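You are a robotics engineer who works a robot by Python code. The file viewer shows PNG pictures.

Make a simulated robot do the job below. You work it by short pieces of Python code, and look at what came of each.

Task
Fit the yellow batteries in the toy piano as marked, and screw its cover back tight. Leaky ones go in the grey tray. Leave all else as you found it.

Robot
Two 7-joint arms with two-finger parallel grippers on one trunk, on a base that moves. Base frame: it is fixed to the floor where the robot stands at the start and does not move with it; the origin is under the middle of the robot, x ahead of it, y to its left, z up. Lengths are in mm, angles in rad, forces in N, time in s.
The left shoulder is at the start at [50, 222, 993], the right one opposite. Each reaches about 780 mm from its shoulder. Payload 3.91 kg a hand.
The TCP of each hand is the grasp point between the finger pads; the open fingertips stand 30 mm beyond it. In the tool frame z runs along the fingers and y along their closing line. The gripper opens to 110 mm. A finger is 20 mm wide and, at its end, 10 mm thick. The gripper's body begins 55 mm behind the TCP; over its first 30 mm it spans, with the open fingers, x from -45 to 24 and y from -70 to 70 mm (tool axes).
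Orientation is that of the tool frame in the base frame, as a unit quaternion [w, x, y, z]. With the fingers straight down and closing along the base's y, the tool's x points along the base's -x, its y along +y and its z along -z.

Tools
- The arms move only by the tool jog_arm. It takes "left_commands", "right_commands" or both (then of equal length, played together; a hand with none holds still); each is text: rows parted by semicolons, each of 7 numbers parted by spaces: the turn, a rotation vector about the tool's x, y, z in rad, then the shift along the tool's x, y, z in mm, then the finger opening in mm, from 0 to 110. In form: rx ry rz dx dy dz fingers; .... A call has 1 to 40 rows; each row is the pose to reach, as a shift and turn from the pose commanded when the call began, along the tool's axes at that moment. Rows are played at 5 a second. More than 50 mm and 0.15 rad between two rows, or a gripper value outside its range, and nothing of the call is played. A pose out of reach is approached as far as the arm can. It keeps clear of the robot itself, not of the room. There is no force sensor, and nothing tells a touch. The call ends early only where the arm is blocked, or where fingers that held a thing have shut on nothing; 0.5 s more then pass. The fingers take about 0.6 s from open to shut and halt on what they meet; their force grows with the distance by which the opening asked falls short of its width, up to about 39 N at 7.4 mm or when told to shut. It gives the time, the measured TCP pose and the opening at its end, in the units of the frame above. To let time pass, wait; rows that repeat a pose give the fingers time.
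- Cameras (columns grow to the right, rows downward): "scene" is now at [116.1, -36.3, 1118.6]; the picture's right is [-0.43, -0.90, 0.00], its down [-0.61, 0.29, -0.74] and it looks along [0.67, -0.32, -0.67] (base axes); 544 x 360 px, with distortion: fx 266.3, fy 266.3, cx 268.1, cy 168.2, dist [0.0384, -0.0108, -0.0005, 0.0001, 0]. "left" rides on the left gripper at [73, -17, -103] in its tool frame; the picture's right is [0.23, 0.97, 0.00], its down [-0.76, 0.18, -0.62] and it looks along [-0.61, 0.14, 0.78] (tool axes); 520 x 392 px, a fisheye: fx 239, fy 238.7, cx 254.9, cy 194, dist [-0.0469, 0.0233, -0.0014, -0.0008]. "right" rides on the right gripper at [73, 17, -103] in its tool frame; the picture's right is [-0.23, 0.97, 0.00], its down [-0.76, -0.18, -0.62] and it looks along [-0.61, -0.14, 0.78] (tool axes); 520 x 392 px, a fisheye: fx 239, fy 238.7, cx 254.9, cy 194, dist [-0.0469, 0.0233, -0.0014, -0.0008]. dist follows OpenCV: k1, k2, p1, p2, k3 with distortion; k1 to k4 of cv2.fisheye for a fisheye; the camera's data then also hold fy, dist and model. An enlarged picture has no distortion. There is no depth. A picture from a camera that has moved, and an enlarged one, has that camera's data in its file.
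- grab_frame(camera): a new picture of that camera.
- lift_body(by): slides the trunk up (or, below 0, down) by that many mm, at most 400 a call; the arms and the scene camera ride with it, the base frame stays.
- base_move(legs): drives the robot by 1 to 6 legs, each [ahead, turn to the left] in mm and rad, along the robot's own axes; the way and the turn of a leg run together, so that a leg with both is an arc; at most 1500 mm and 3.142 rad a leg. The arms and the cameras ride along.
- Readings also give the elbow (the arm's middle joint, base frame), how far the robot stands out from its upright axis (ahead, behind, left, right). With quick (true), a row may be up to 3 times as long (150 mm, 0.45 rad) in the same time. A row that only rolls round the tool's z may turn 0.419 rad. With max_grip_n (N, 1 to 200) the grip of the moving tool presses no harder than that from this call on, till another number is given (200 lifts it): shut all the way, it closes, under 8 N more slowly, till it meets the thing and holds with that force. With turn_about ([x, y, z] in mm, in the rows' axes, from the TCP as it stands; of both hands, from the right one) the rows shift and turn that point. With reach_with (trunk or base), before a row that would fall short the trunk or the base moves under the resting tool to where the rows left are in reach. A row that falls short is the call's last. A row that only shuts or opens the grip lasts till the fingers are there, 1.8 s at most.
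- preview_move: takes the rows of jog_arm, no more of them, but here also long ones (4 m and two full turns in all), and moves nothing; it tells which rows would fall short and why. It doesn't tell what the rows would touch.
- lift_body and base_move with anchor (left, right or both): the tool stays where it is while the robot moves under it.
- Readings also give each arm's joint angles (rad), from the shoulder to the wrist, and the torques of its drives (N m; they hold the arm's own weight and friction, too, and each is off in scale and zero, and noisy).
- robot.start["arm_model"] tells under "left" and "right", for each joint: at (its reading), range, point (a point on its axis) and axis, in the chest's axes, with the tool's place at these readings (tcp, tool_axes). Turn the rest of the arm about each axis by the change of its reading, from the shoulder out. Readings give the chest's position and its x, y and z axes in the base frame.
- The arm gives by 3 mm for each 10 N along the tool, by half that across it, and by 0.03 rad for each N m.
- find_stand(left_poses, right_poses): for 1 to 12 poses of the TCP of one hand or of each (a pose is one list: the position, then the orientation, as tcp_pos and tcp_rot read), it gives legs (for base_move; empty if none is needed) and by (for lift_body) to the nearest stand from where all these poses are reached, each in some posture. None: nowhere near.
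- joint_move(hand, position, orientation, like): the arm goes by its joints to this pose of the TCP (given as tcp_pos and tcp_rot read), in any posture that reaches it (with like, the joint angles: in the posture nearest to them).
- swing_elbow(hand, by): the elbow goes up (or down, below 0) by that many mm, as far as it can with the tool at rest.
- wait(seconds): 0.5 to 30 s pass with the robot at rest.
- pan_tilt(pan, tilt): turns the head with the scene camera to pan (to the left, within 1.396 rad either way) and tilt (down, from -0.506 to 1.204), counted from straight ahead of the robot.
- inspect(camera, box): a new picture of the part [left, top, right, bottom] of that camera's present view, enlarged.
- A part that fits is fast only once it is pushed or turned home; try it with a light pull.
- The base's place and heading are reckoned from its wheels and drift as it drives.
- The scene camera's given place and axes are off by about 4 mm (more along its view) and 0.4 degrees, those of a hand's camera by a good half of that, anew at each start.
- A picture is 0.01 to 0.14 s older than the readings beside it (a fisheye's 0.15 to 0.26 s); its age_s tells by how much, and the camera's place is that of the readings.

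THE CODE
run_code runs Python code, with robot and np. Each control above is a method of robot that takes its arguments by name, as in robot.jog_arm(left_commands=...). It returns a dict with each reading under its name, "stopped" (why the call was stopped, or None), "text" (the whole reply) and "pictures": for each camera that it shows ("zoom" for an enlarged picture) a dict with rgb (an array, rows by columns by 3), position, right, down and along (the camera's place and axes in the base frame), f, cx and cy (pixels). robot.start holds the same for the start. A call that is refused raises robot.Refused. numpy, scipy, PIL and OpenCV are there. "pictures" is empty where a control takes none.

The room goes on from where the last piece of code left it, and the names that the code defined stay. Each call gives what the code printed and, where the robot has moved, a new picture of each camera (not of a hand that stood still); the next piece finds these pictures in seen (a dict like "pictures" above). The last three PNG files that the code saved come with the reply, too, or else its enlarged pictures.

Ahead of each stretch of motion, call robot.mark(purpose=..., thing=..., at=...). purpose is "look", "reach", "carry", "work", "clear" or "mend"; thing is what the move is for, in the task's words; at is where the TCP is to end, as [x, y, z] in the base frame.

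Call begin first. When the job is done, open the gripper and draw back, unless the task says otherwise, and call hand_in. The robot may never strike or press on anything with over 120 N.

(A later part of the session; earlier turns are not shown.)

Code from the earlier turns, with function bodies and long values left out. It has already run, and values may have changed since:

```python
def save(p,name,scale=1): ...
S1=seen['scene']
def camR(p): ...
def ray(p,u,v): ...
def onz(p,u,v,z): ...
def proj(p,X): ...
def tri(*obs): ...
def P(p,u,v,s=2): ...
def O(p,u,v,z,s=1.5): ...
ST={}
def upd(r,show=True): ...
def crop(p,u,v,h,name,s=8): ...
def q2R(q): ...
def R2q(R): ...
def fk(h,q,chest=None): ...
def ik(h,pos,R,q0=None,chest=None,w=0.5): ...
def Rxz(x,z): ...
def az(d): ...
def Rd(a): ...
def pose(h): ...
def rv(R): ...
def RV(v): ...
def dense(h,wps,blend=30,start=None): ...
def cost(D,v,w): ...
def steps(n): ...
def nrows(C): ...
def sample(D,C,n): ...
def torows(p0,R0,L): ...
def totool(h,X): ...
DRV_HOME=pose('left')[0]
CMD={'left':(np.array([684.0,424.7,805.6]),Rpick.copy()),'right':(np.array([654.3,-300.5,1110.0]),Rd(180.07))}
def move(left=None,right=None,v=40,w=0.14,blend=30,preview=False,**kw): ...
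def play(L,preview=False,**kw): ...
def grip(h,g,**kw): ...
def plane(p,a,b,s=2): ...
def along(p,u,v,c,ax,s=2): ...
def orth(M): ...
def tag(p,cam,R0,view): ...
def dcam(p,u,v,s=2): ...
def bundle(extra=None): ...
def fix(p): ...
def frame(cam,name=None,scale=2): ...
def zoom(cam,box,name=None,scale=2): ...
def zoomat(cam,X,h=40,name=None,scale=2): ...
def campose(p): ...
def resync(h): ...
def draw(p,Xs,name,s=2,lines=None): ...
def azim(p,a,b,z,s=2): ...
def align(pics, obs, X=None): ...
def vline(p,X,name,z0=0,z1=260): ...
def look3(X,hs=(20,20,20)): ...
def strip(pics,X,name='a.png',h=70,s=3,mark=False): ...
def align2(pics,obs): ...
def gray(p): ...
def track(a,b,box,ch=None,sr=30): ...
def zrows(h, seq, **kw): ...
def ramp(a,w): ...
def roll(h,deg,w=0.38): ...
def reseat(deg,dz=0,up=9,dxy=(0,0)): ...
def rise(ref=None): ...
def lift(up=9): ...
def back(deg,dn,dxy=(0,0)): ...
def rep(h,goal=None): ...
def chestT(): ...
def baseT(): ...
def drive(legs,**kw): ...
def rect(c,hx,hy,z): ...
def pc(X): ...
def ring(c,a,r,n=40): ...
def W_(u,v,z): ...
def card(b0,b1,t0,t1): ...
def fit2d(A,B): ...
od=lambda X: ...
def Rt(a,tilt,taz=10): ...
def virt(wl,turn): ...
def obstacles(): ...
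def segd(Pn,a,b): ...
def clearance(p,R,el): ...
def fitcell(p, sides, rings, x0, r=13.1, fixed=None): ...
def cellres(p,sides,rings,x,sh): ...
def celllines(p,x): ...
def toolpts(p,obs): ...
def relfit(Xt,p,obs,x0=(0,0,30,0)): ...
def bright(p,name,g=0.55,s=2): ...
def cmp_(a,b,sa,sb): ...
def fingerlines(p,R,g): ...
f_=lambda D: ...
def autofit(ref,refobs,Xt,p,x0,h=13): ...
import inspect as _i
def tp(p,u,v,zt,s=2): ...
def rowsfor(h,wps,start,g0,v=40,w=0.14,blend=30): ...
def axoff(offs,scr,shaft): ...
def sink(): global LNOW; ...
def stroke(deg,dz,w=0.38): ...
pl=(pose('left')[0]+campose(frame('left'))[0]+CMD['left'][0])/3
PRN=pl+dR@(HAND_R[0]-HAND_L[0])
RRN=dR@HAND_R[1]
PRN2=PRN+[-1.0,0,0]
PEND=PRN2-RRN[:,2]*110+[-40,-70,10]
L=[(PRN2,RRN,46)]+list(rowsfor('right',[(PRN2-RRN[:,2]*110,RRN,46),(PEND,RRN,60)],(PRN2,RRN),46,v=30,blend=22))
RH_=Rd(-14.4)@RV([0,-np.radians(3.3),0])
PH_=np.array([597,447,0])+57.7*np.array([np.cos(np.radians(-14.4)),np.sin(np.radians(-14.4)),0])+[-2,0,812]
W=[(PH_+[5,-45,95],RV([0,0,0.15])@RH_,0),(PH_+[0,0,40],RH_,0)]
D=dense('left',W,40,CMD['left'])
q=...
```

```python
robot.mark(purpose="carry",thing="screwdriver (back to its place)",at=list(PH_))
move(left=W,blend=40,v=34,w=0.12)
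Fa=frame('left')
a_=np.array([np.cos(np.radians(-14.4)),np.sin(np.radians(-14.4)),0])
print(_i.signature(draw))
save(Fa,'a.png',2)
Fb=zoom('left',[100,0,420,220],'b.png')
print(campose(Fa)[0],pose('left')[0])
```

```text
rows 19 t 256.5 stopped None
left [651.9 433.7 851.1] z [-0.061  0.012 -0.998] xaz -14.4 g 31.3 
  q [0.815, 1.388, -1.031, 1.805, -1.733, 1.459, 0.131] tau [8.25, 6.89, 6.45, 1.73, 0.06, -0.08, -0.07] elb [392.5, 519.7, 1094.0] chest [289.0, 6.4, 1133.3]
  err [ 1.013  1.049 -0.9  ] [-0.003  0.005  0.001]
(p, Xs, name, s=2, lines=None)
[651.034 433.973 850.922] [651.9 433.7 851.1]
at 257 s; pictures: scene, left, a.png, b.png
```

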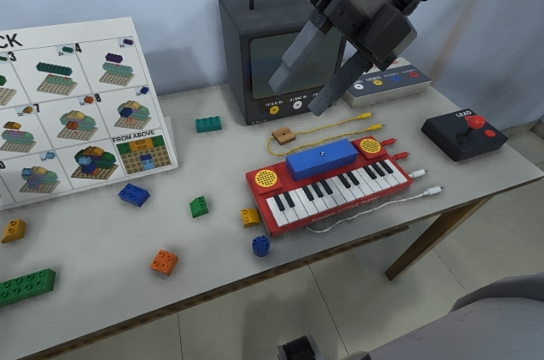

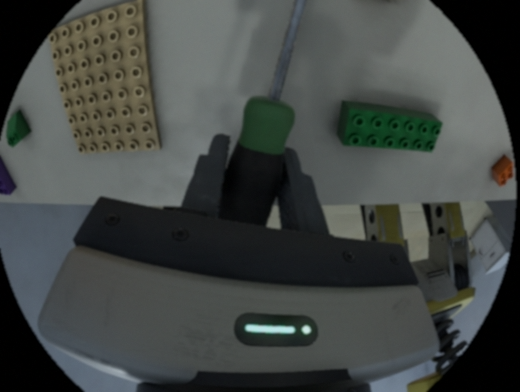

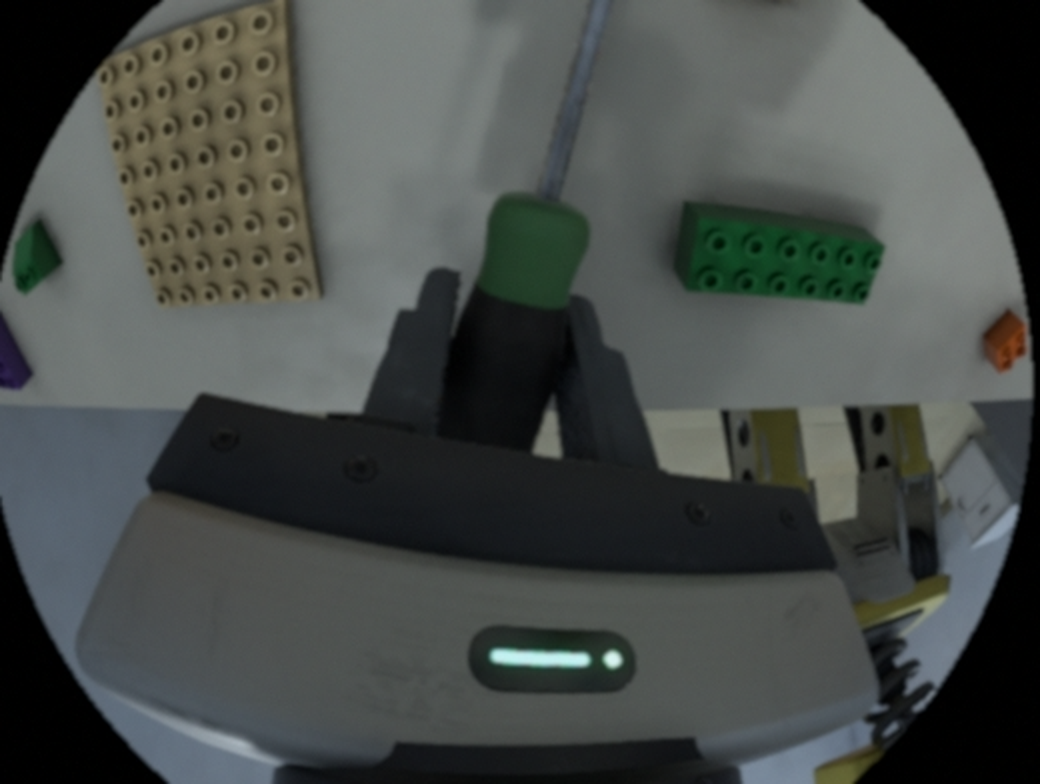

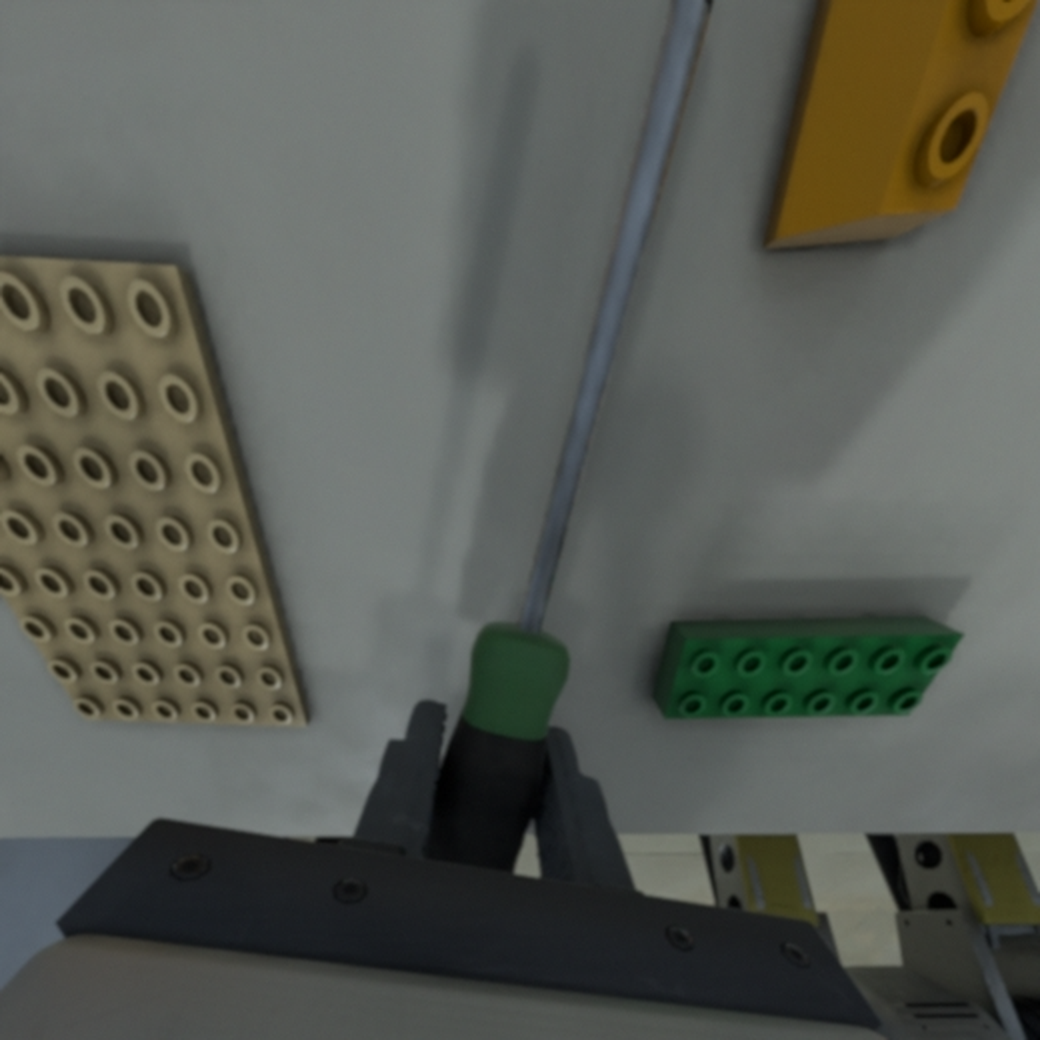

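```python
print('orig',O(S1,447,208,784,2),O(S1,392,239,784,2),O(S1,412,254,796,2),O(S1,519,212,783,2),O(S1,489,262,780,2))
print('now',O(Fb,178,265,784,2),O(Fb,305,724,784,2),O(Fb,655,697,780,2),O(Fb,765,247,780,2),O(Fb,60,837,780,2),O(Fb,1000,834,780,2))
for z_ in(786,788,790): print(z_,np.linalg.norm(O(Fb,149,308,z_,2)-O(Fb,282,714,z_,2))/7,np.linalg.norm(O(Fb,85,708,z_,2)-O(Fb,282,714,z_,2))/5)
print(O(Z1_1,386,650,784,2),O(Z1_1,878,682,783,2))
```

```text
orig [770.545 507.282 784.   ] [646.929 517.805 784.   ] [605.453 451.382 796.   ] [808.643 400.088 783.   ] [655.393 366.387 780.   ]
now [761.334 506.531 784.   ] [635.056 515.152 784.   ] [642.842 363.871 780.   ] [761.391 364.093 780.   ] [563.804 677.528 780.   ] [557.394 157.033 780.   ]
786 16.202683950445373 16.487386669032105
788 16.00593816290176 16.287183796183633
790 15.80919237535815 16.08698092333516
[774.556 509.172 784.   ] [810.134 399.639 783.   ]
at 257 s; pictures: none, as the robot has not moved
```

```python
PD=PH_+[0,1.5,1.0]
play({'left':[(PD+[0,0,dz],RH_,0) for dz in(31,19,9,3,0)]+[(PD,RH_,36)]})
Fc=zoom('left',[100,0,420,220],'b.png')
```

```text
rows 6 t 258.0 stopped None
left [651.2 436.  810.9] z [-0.059  0.011 -0.998] xaz -14.4 g 36.3 
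  q [0.757, 1.346, -1.068, 1.747, -1.78, 1.37, 0.12] tau [8.57, 7.05, 5.99, 1.58, 0.15, -0.04, -0.1] elb [398.2, 513.4, 1082.7] chest [289.0, 6.3, 1133.3]
  err [ 0.313  1.849 -2.1  ] [-0.003  0.003  0.001]
at 258 s; pictures: scene, left, b.png
```

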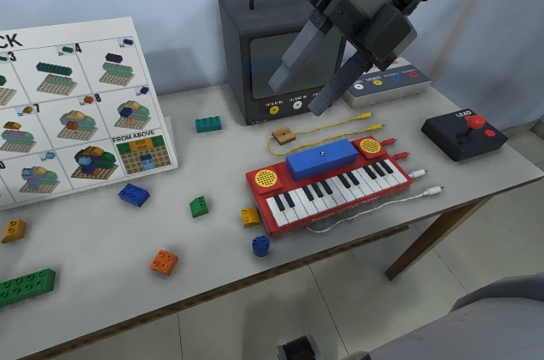

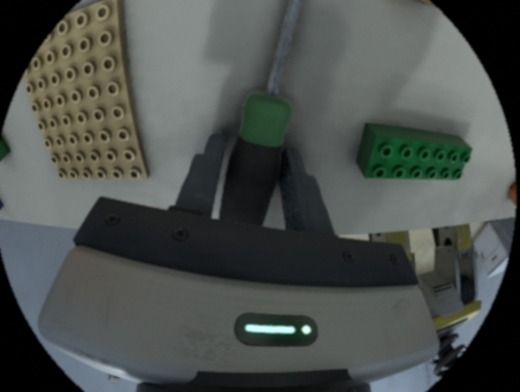

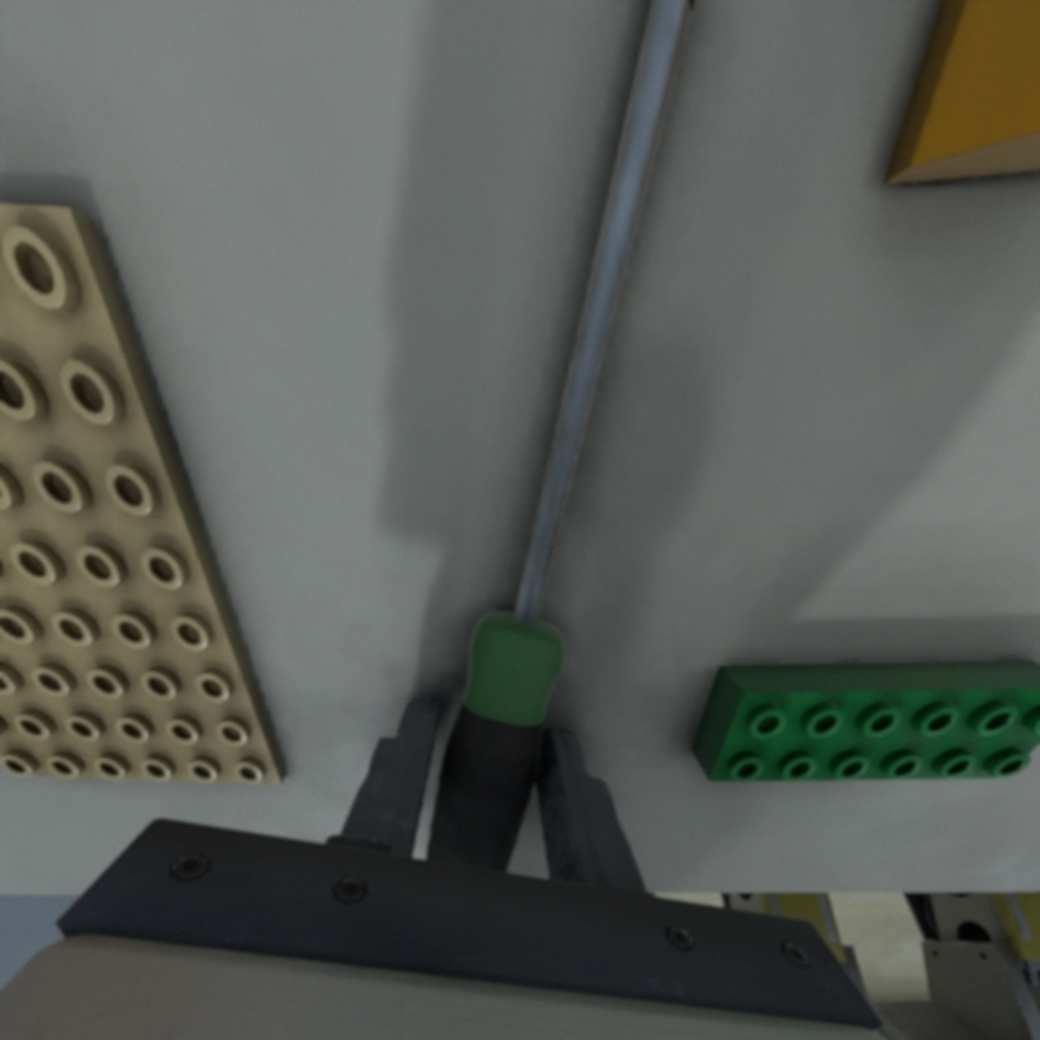

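```python
PUP=np.array([600,445,990.])
robot.mark(purpose="clear",thing="screwdriver",at=list(PUP))
L=[(PD+[0,0,3],RH_,50)]+list(rowsfor('left',[(PD+[0,0,70],RH_,70),(PUP,RH_,80)],(PD+[0,0,3],RH_),50,v=34,blend=25))
play({'left':L})
Ga=zoomat('scene',[700,-250,810],110,'a.png')
robot.mark(purpose="look",thing="screwdriver and grey tray (last check)",at=list(PUP))
upd(robot.pan_tilt(pan=0.25,tilt=0.75),False)
Gb=zoomat('scene',[800,480,790],85,'b.png')
Gc=zoom('left',[100,0,420,200],'c.png')
```

```text
rows 8 t 260.1 stopped None
left [599.4 444.  990.3] z [-0.05   0.016 -0.999] xaz -14.4 g 80.4 
  q [0.963, 1.644, -0.833, 2.009, -1.473, 1.724, 0.124] tau [6.55, 5.18, 6.27, -0.05, 0.07, 0.05, -0.13] elb [333.9, 526.4, 1151.2] chest [288.9, 6.2, 1133.2]
  err [-0.6 -1.   0.3] [ 0.002 -0.005  0.001]
at 262 s; pictures: scene, left, a.png, b.png, c.png
```

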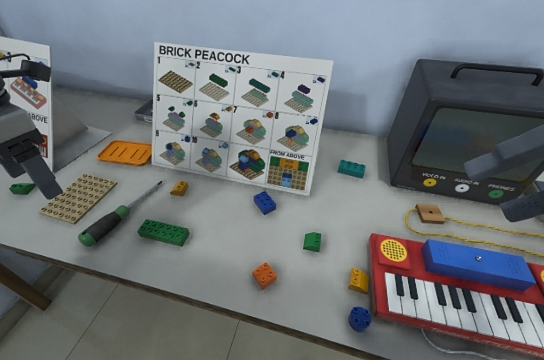

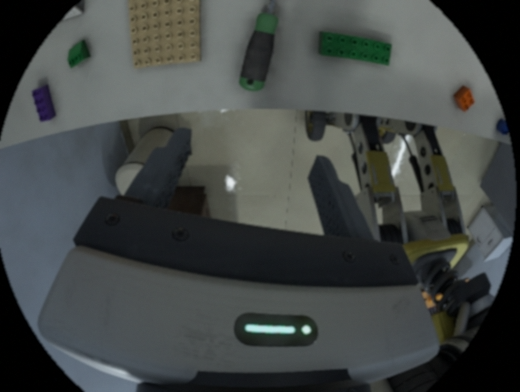

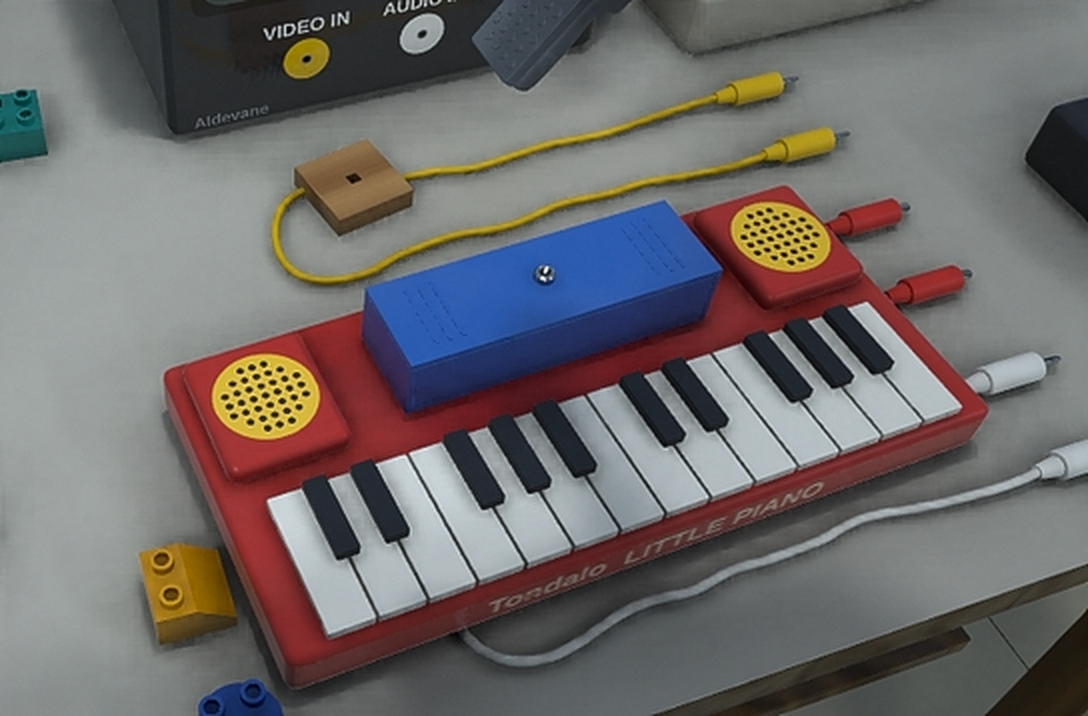

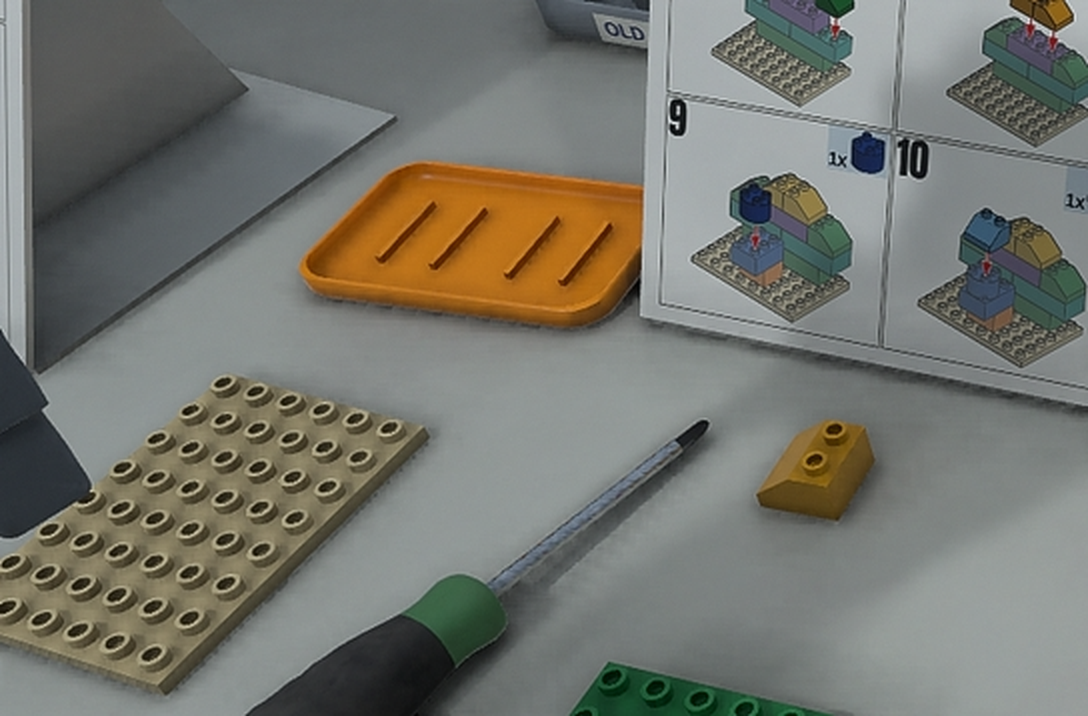

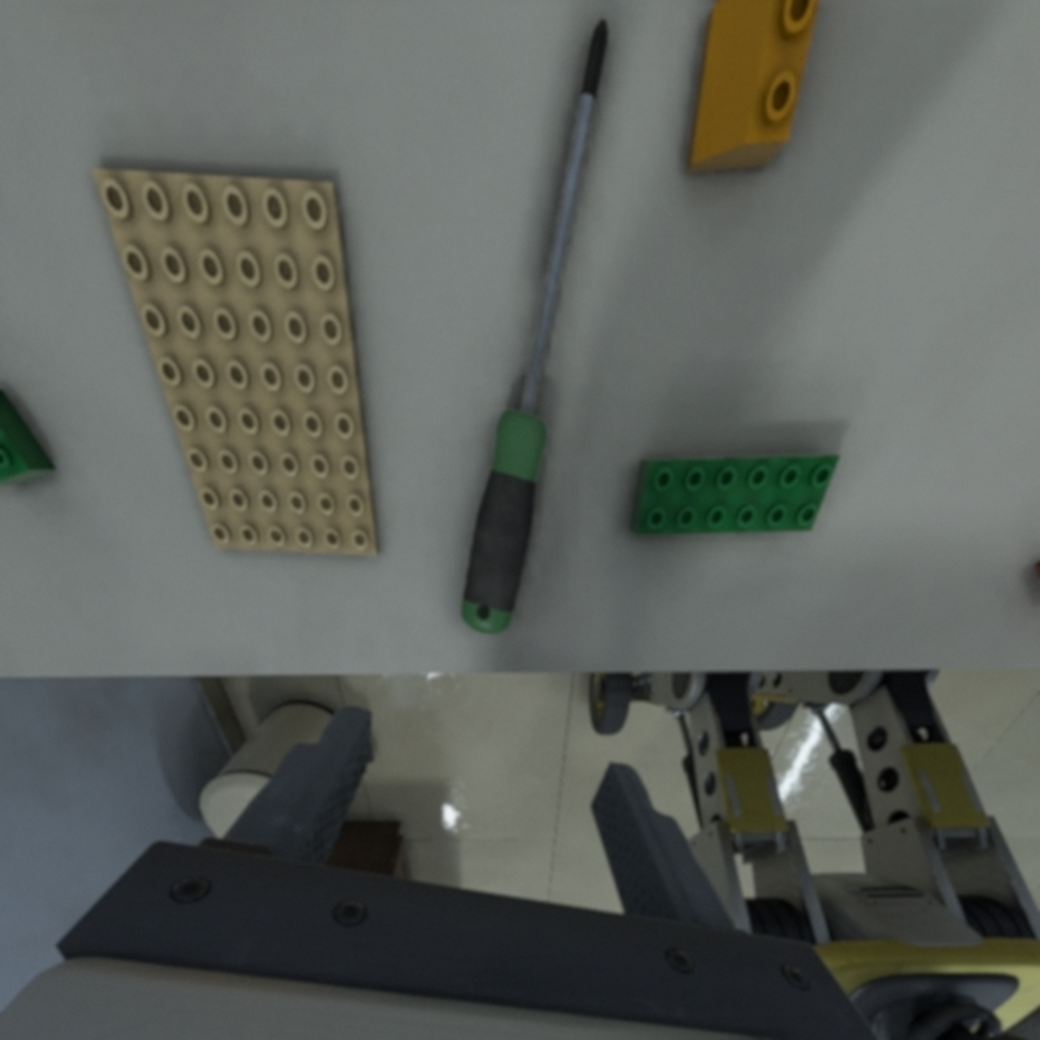

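```python
zoom('scene',[120,88,180,128],'a.png')
F=frame('scene','b.png')
print('driver',O(Gc,483,632,796,2),O(Gc,603,20,783,2))
for n,a,b_,z_ in(('orange brick',(694,312),(264,274),795),('green slope',(774,290),(312,241),792),('teal',(844,219),(351,168),793),('blue round',(861,370),(359,318),793),('yellow by piano',(858,334),(358,279),792),('yellow',(543,219),(179,188),790),('green long',(527,257),(164,232),793),('wood',(996,280),(429,213),790)):
    print(n,(O(F,*b_,z_,1)-O(S1,*a,z_,2)).round(0))
save(robot.start['pictures']['scene'],'c.png',2)
```

```text
driver [592.074 450.089 796.   ] [792.841 400.438 783.   ]
orange brick [-9.  0.  0.]
green slope [-9. -0.  0.]
teal [-15.   1.   0.]
blue round [-11.  -1.   0.]
yellow by piano [-10.  -1.   0.]
yellow [-11.  -3.   0.]
green long [-11.  -3.   0.]
wood [-11.  -2.   0.]
at 262 s; pictures: a.png, b.png, c.png
```

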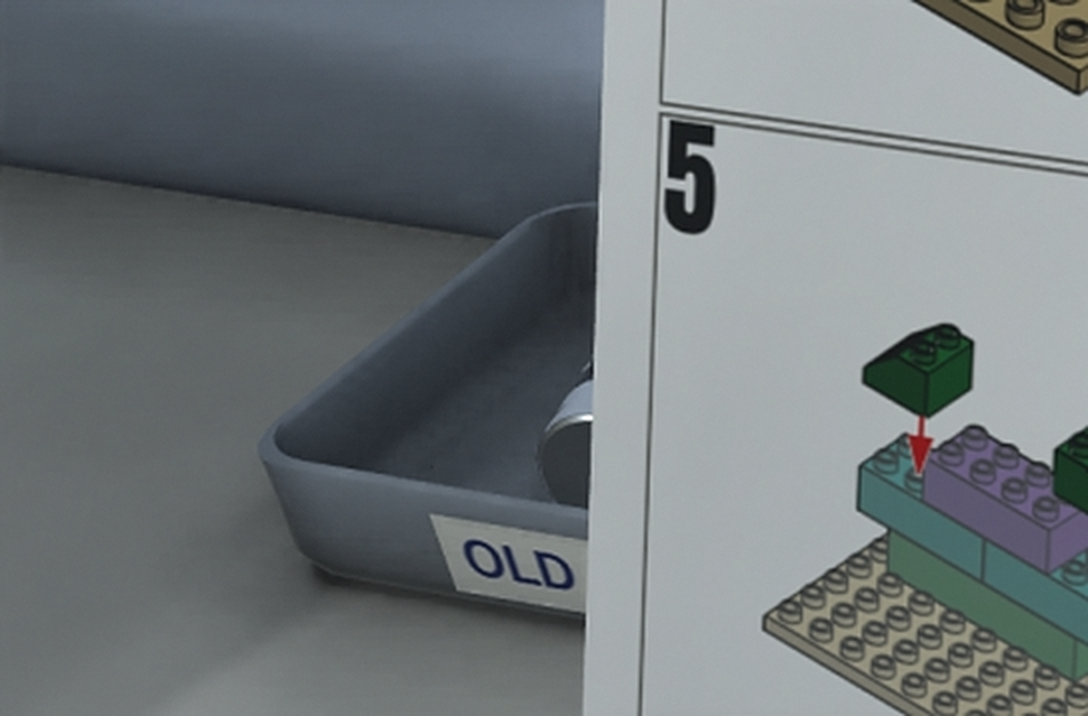

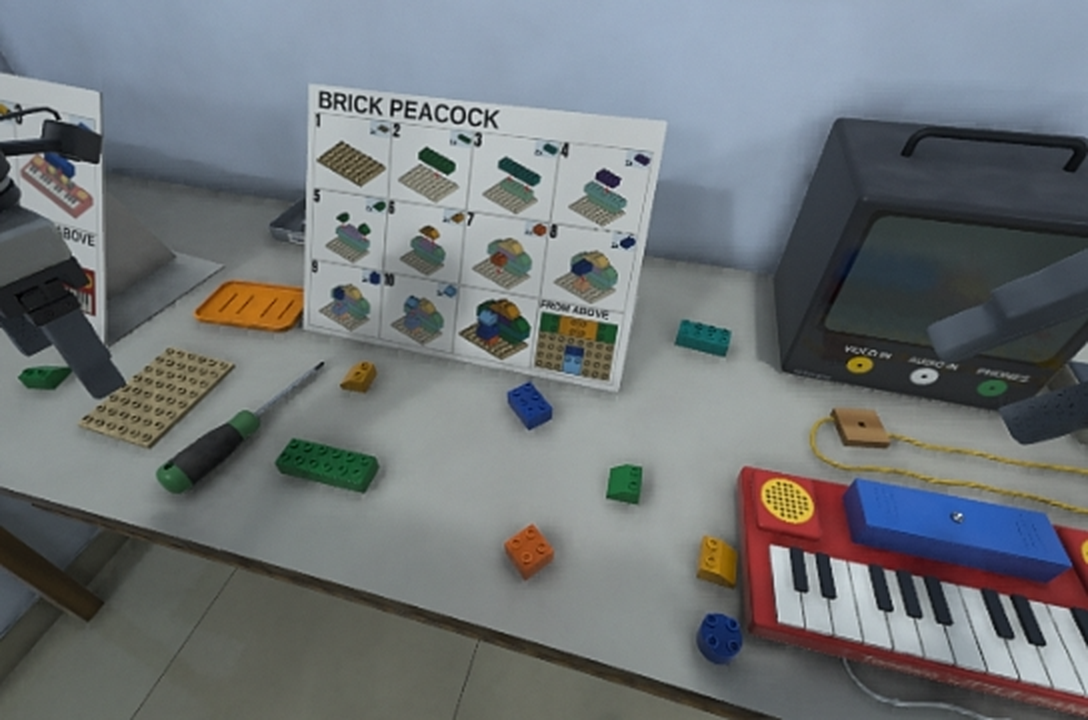

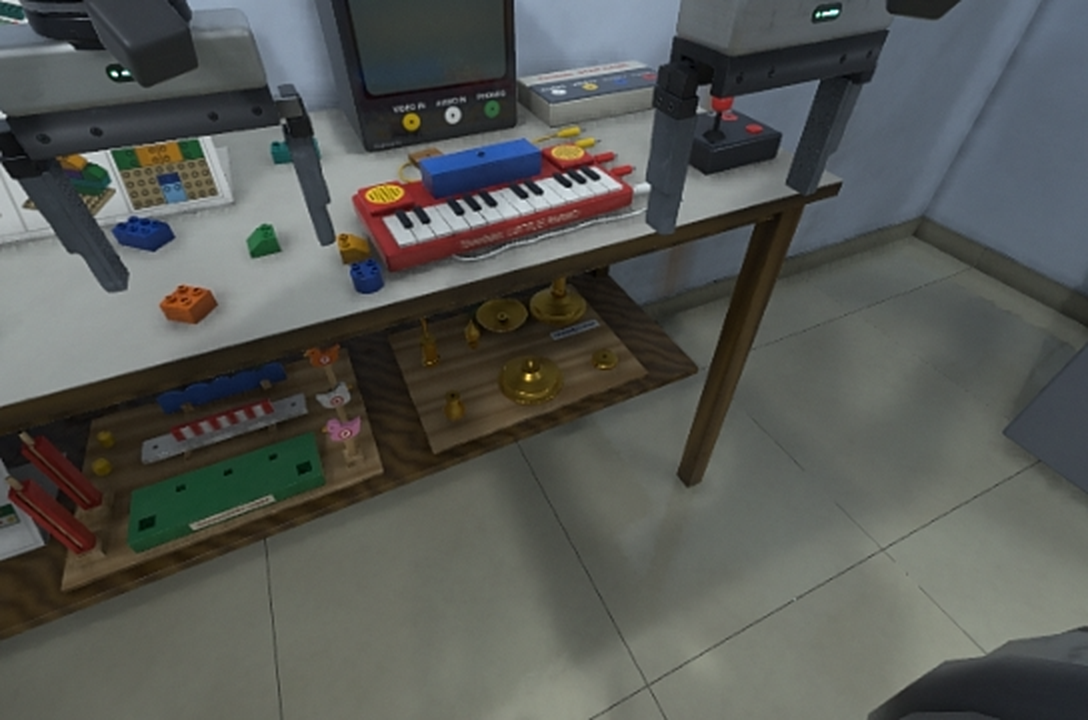

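Request:
hand_in()

```text
Handed in.
```

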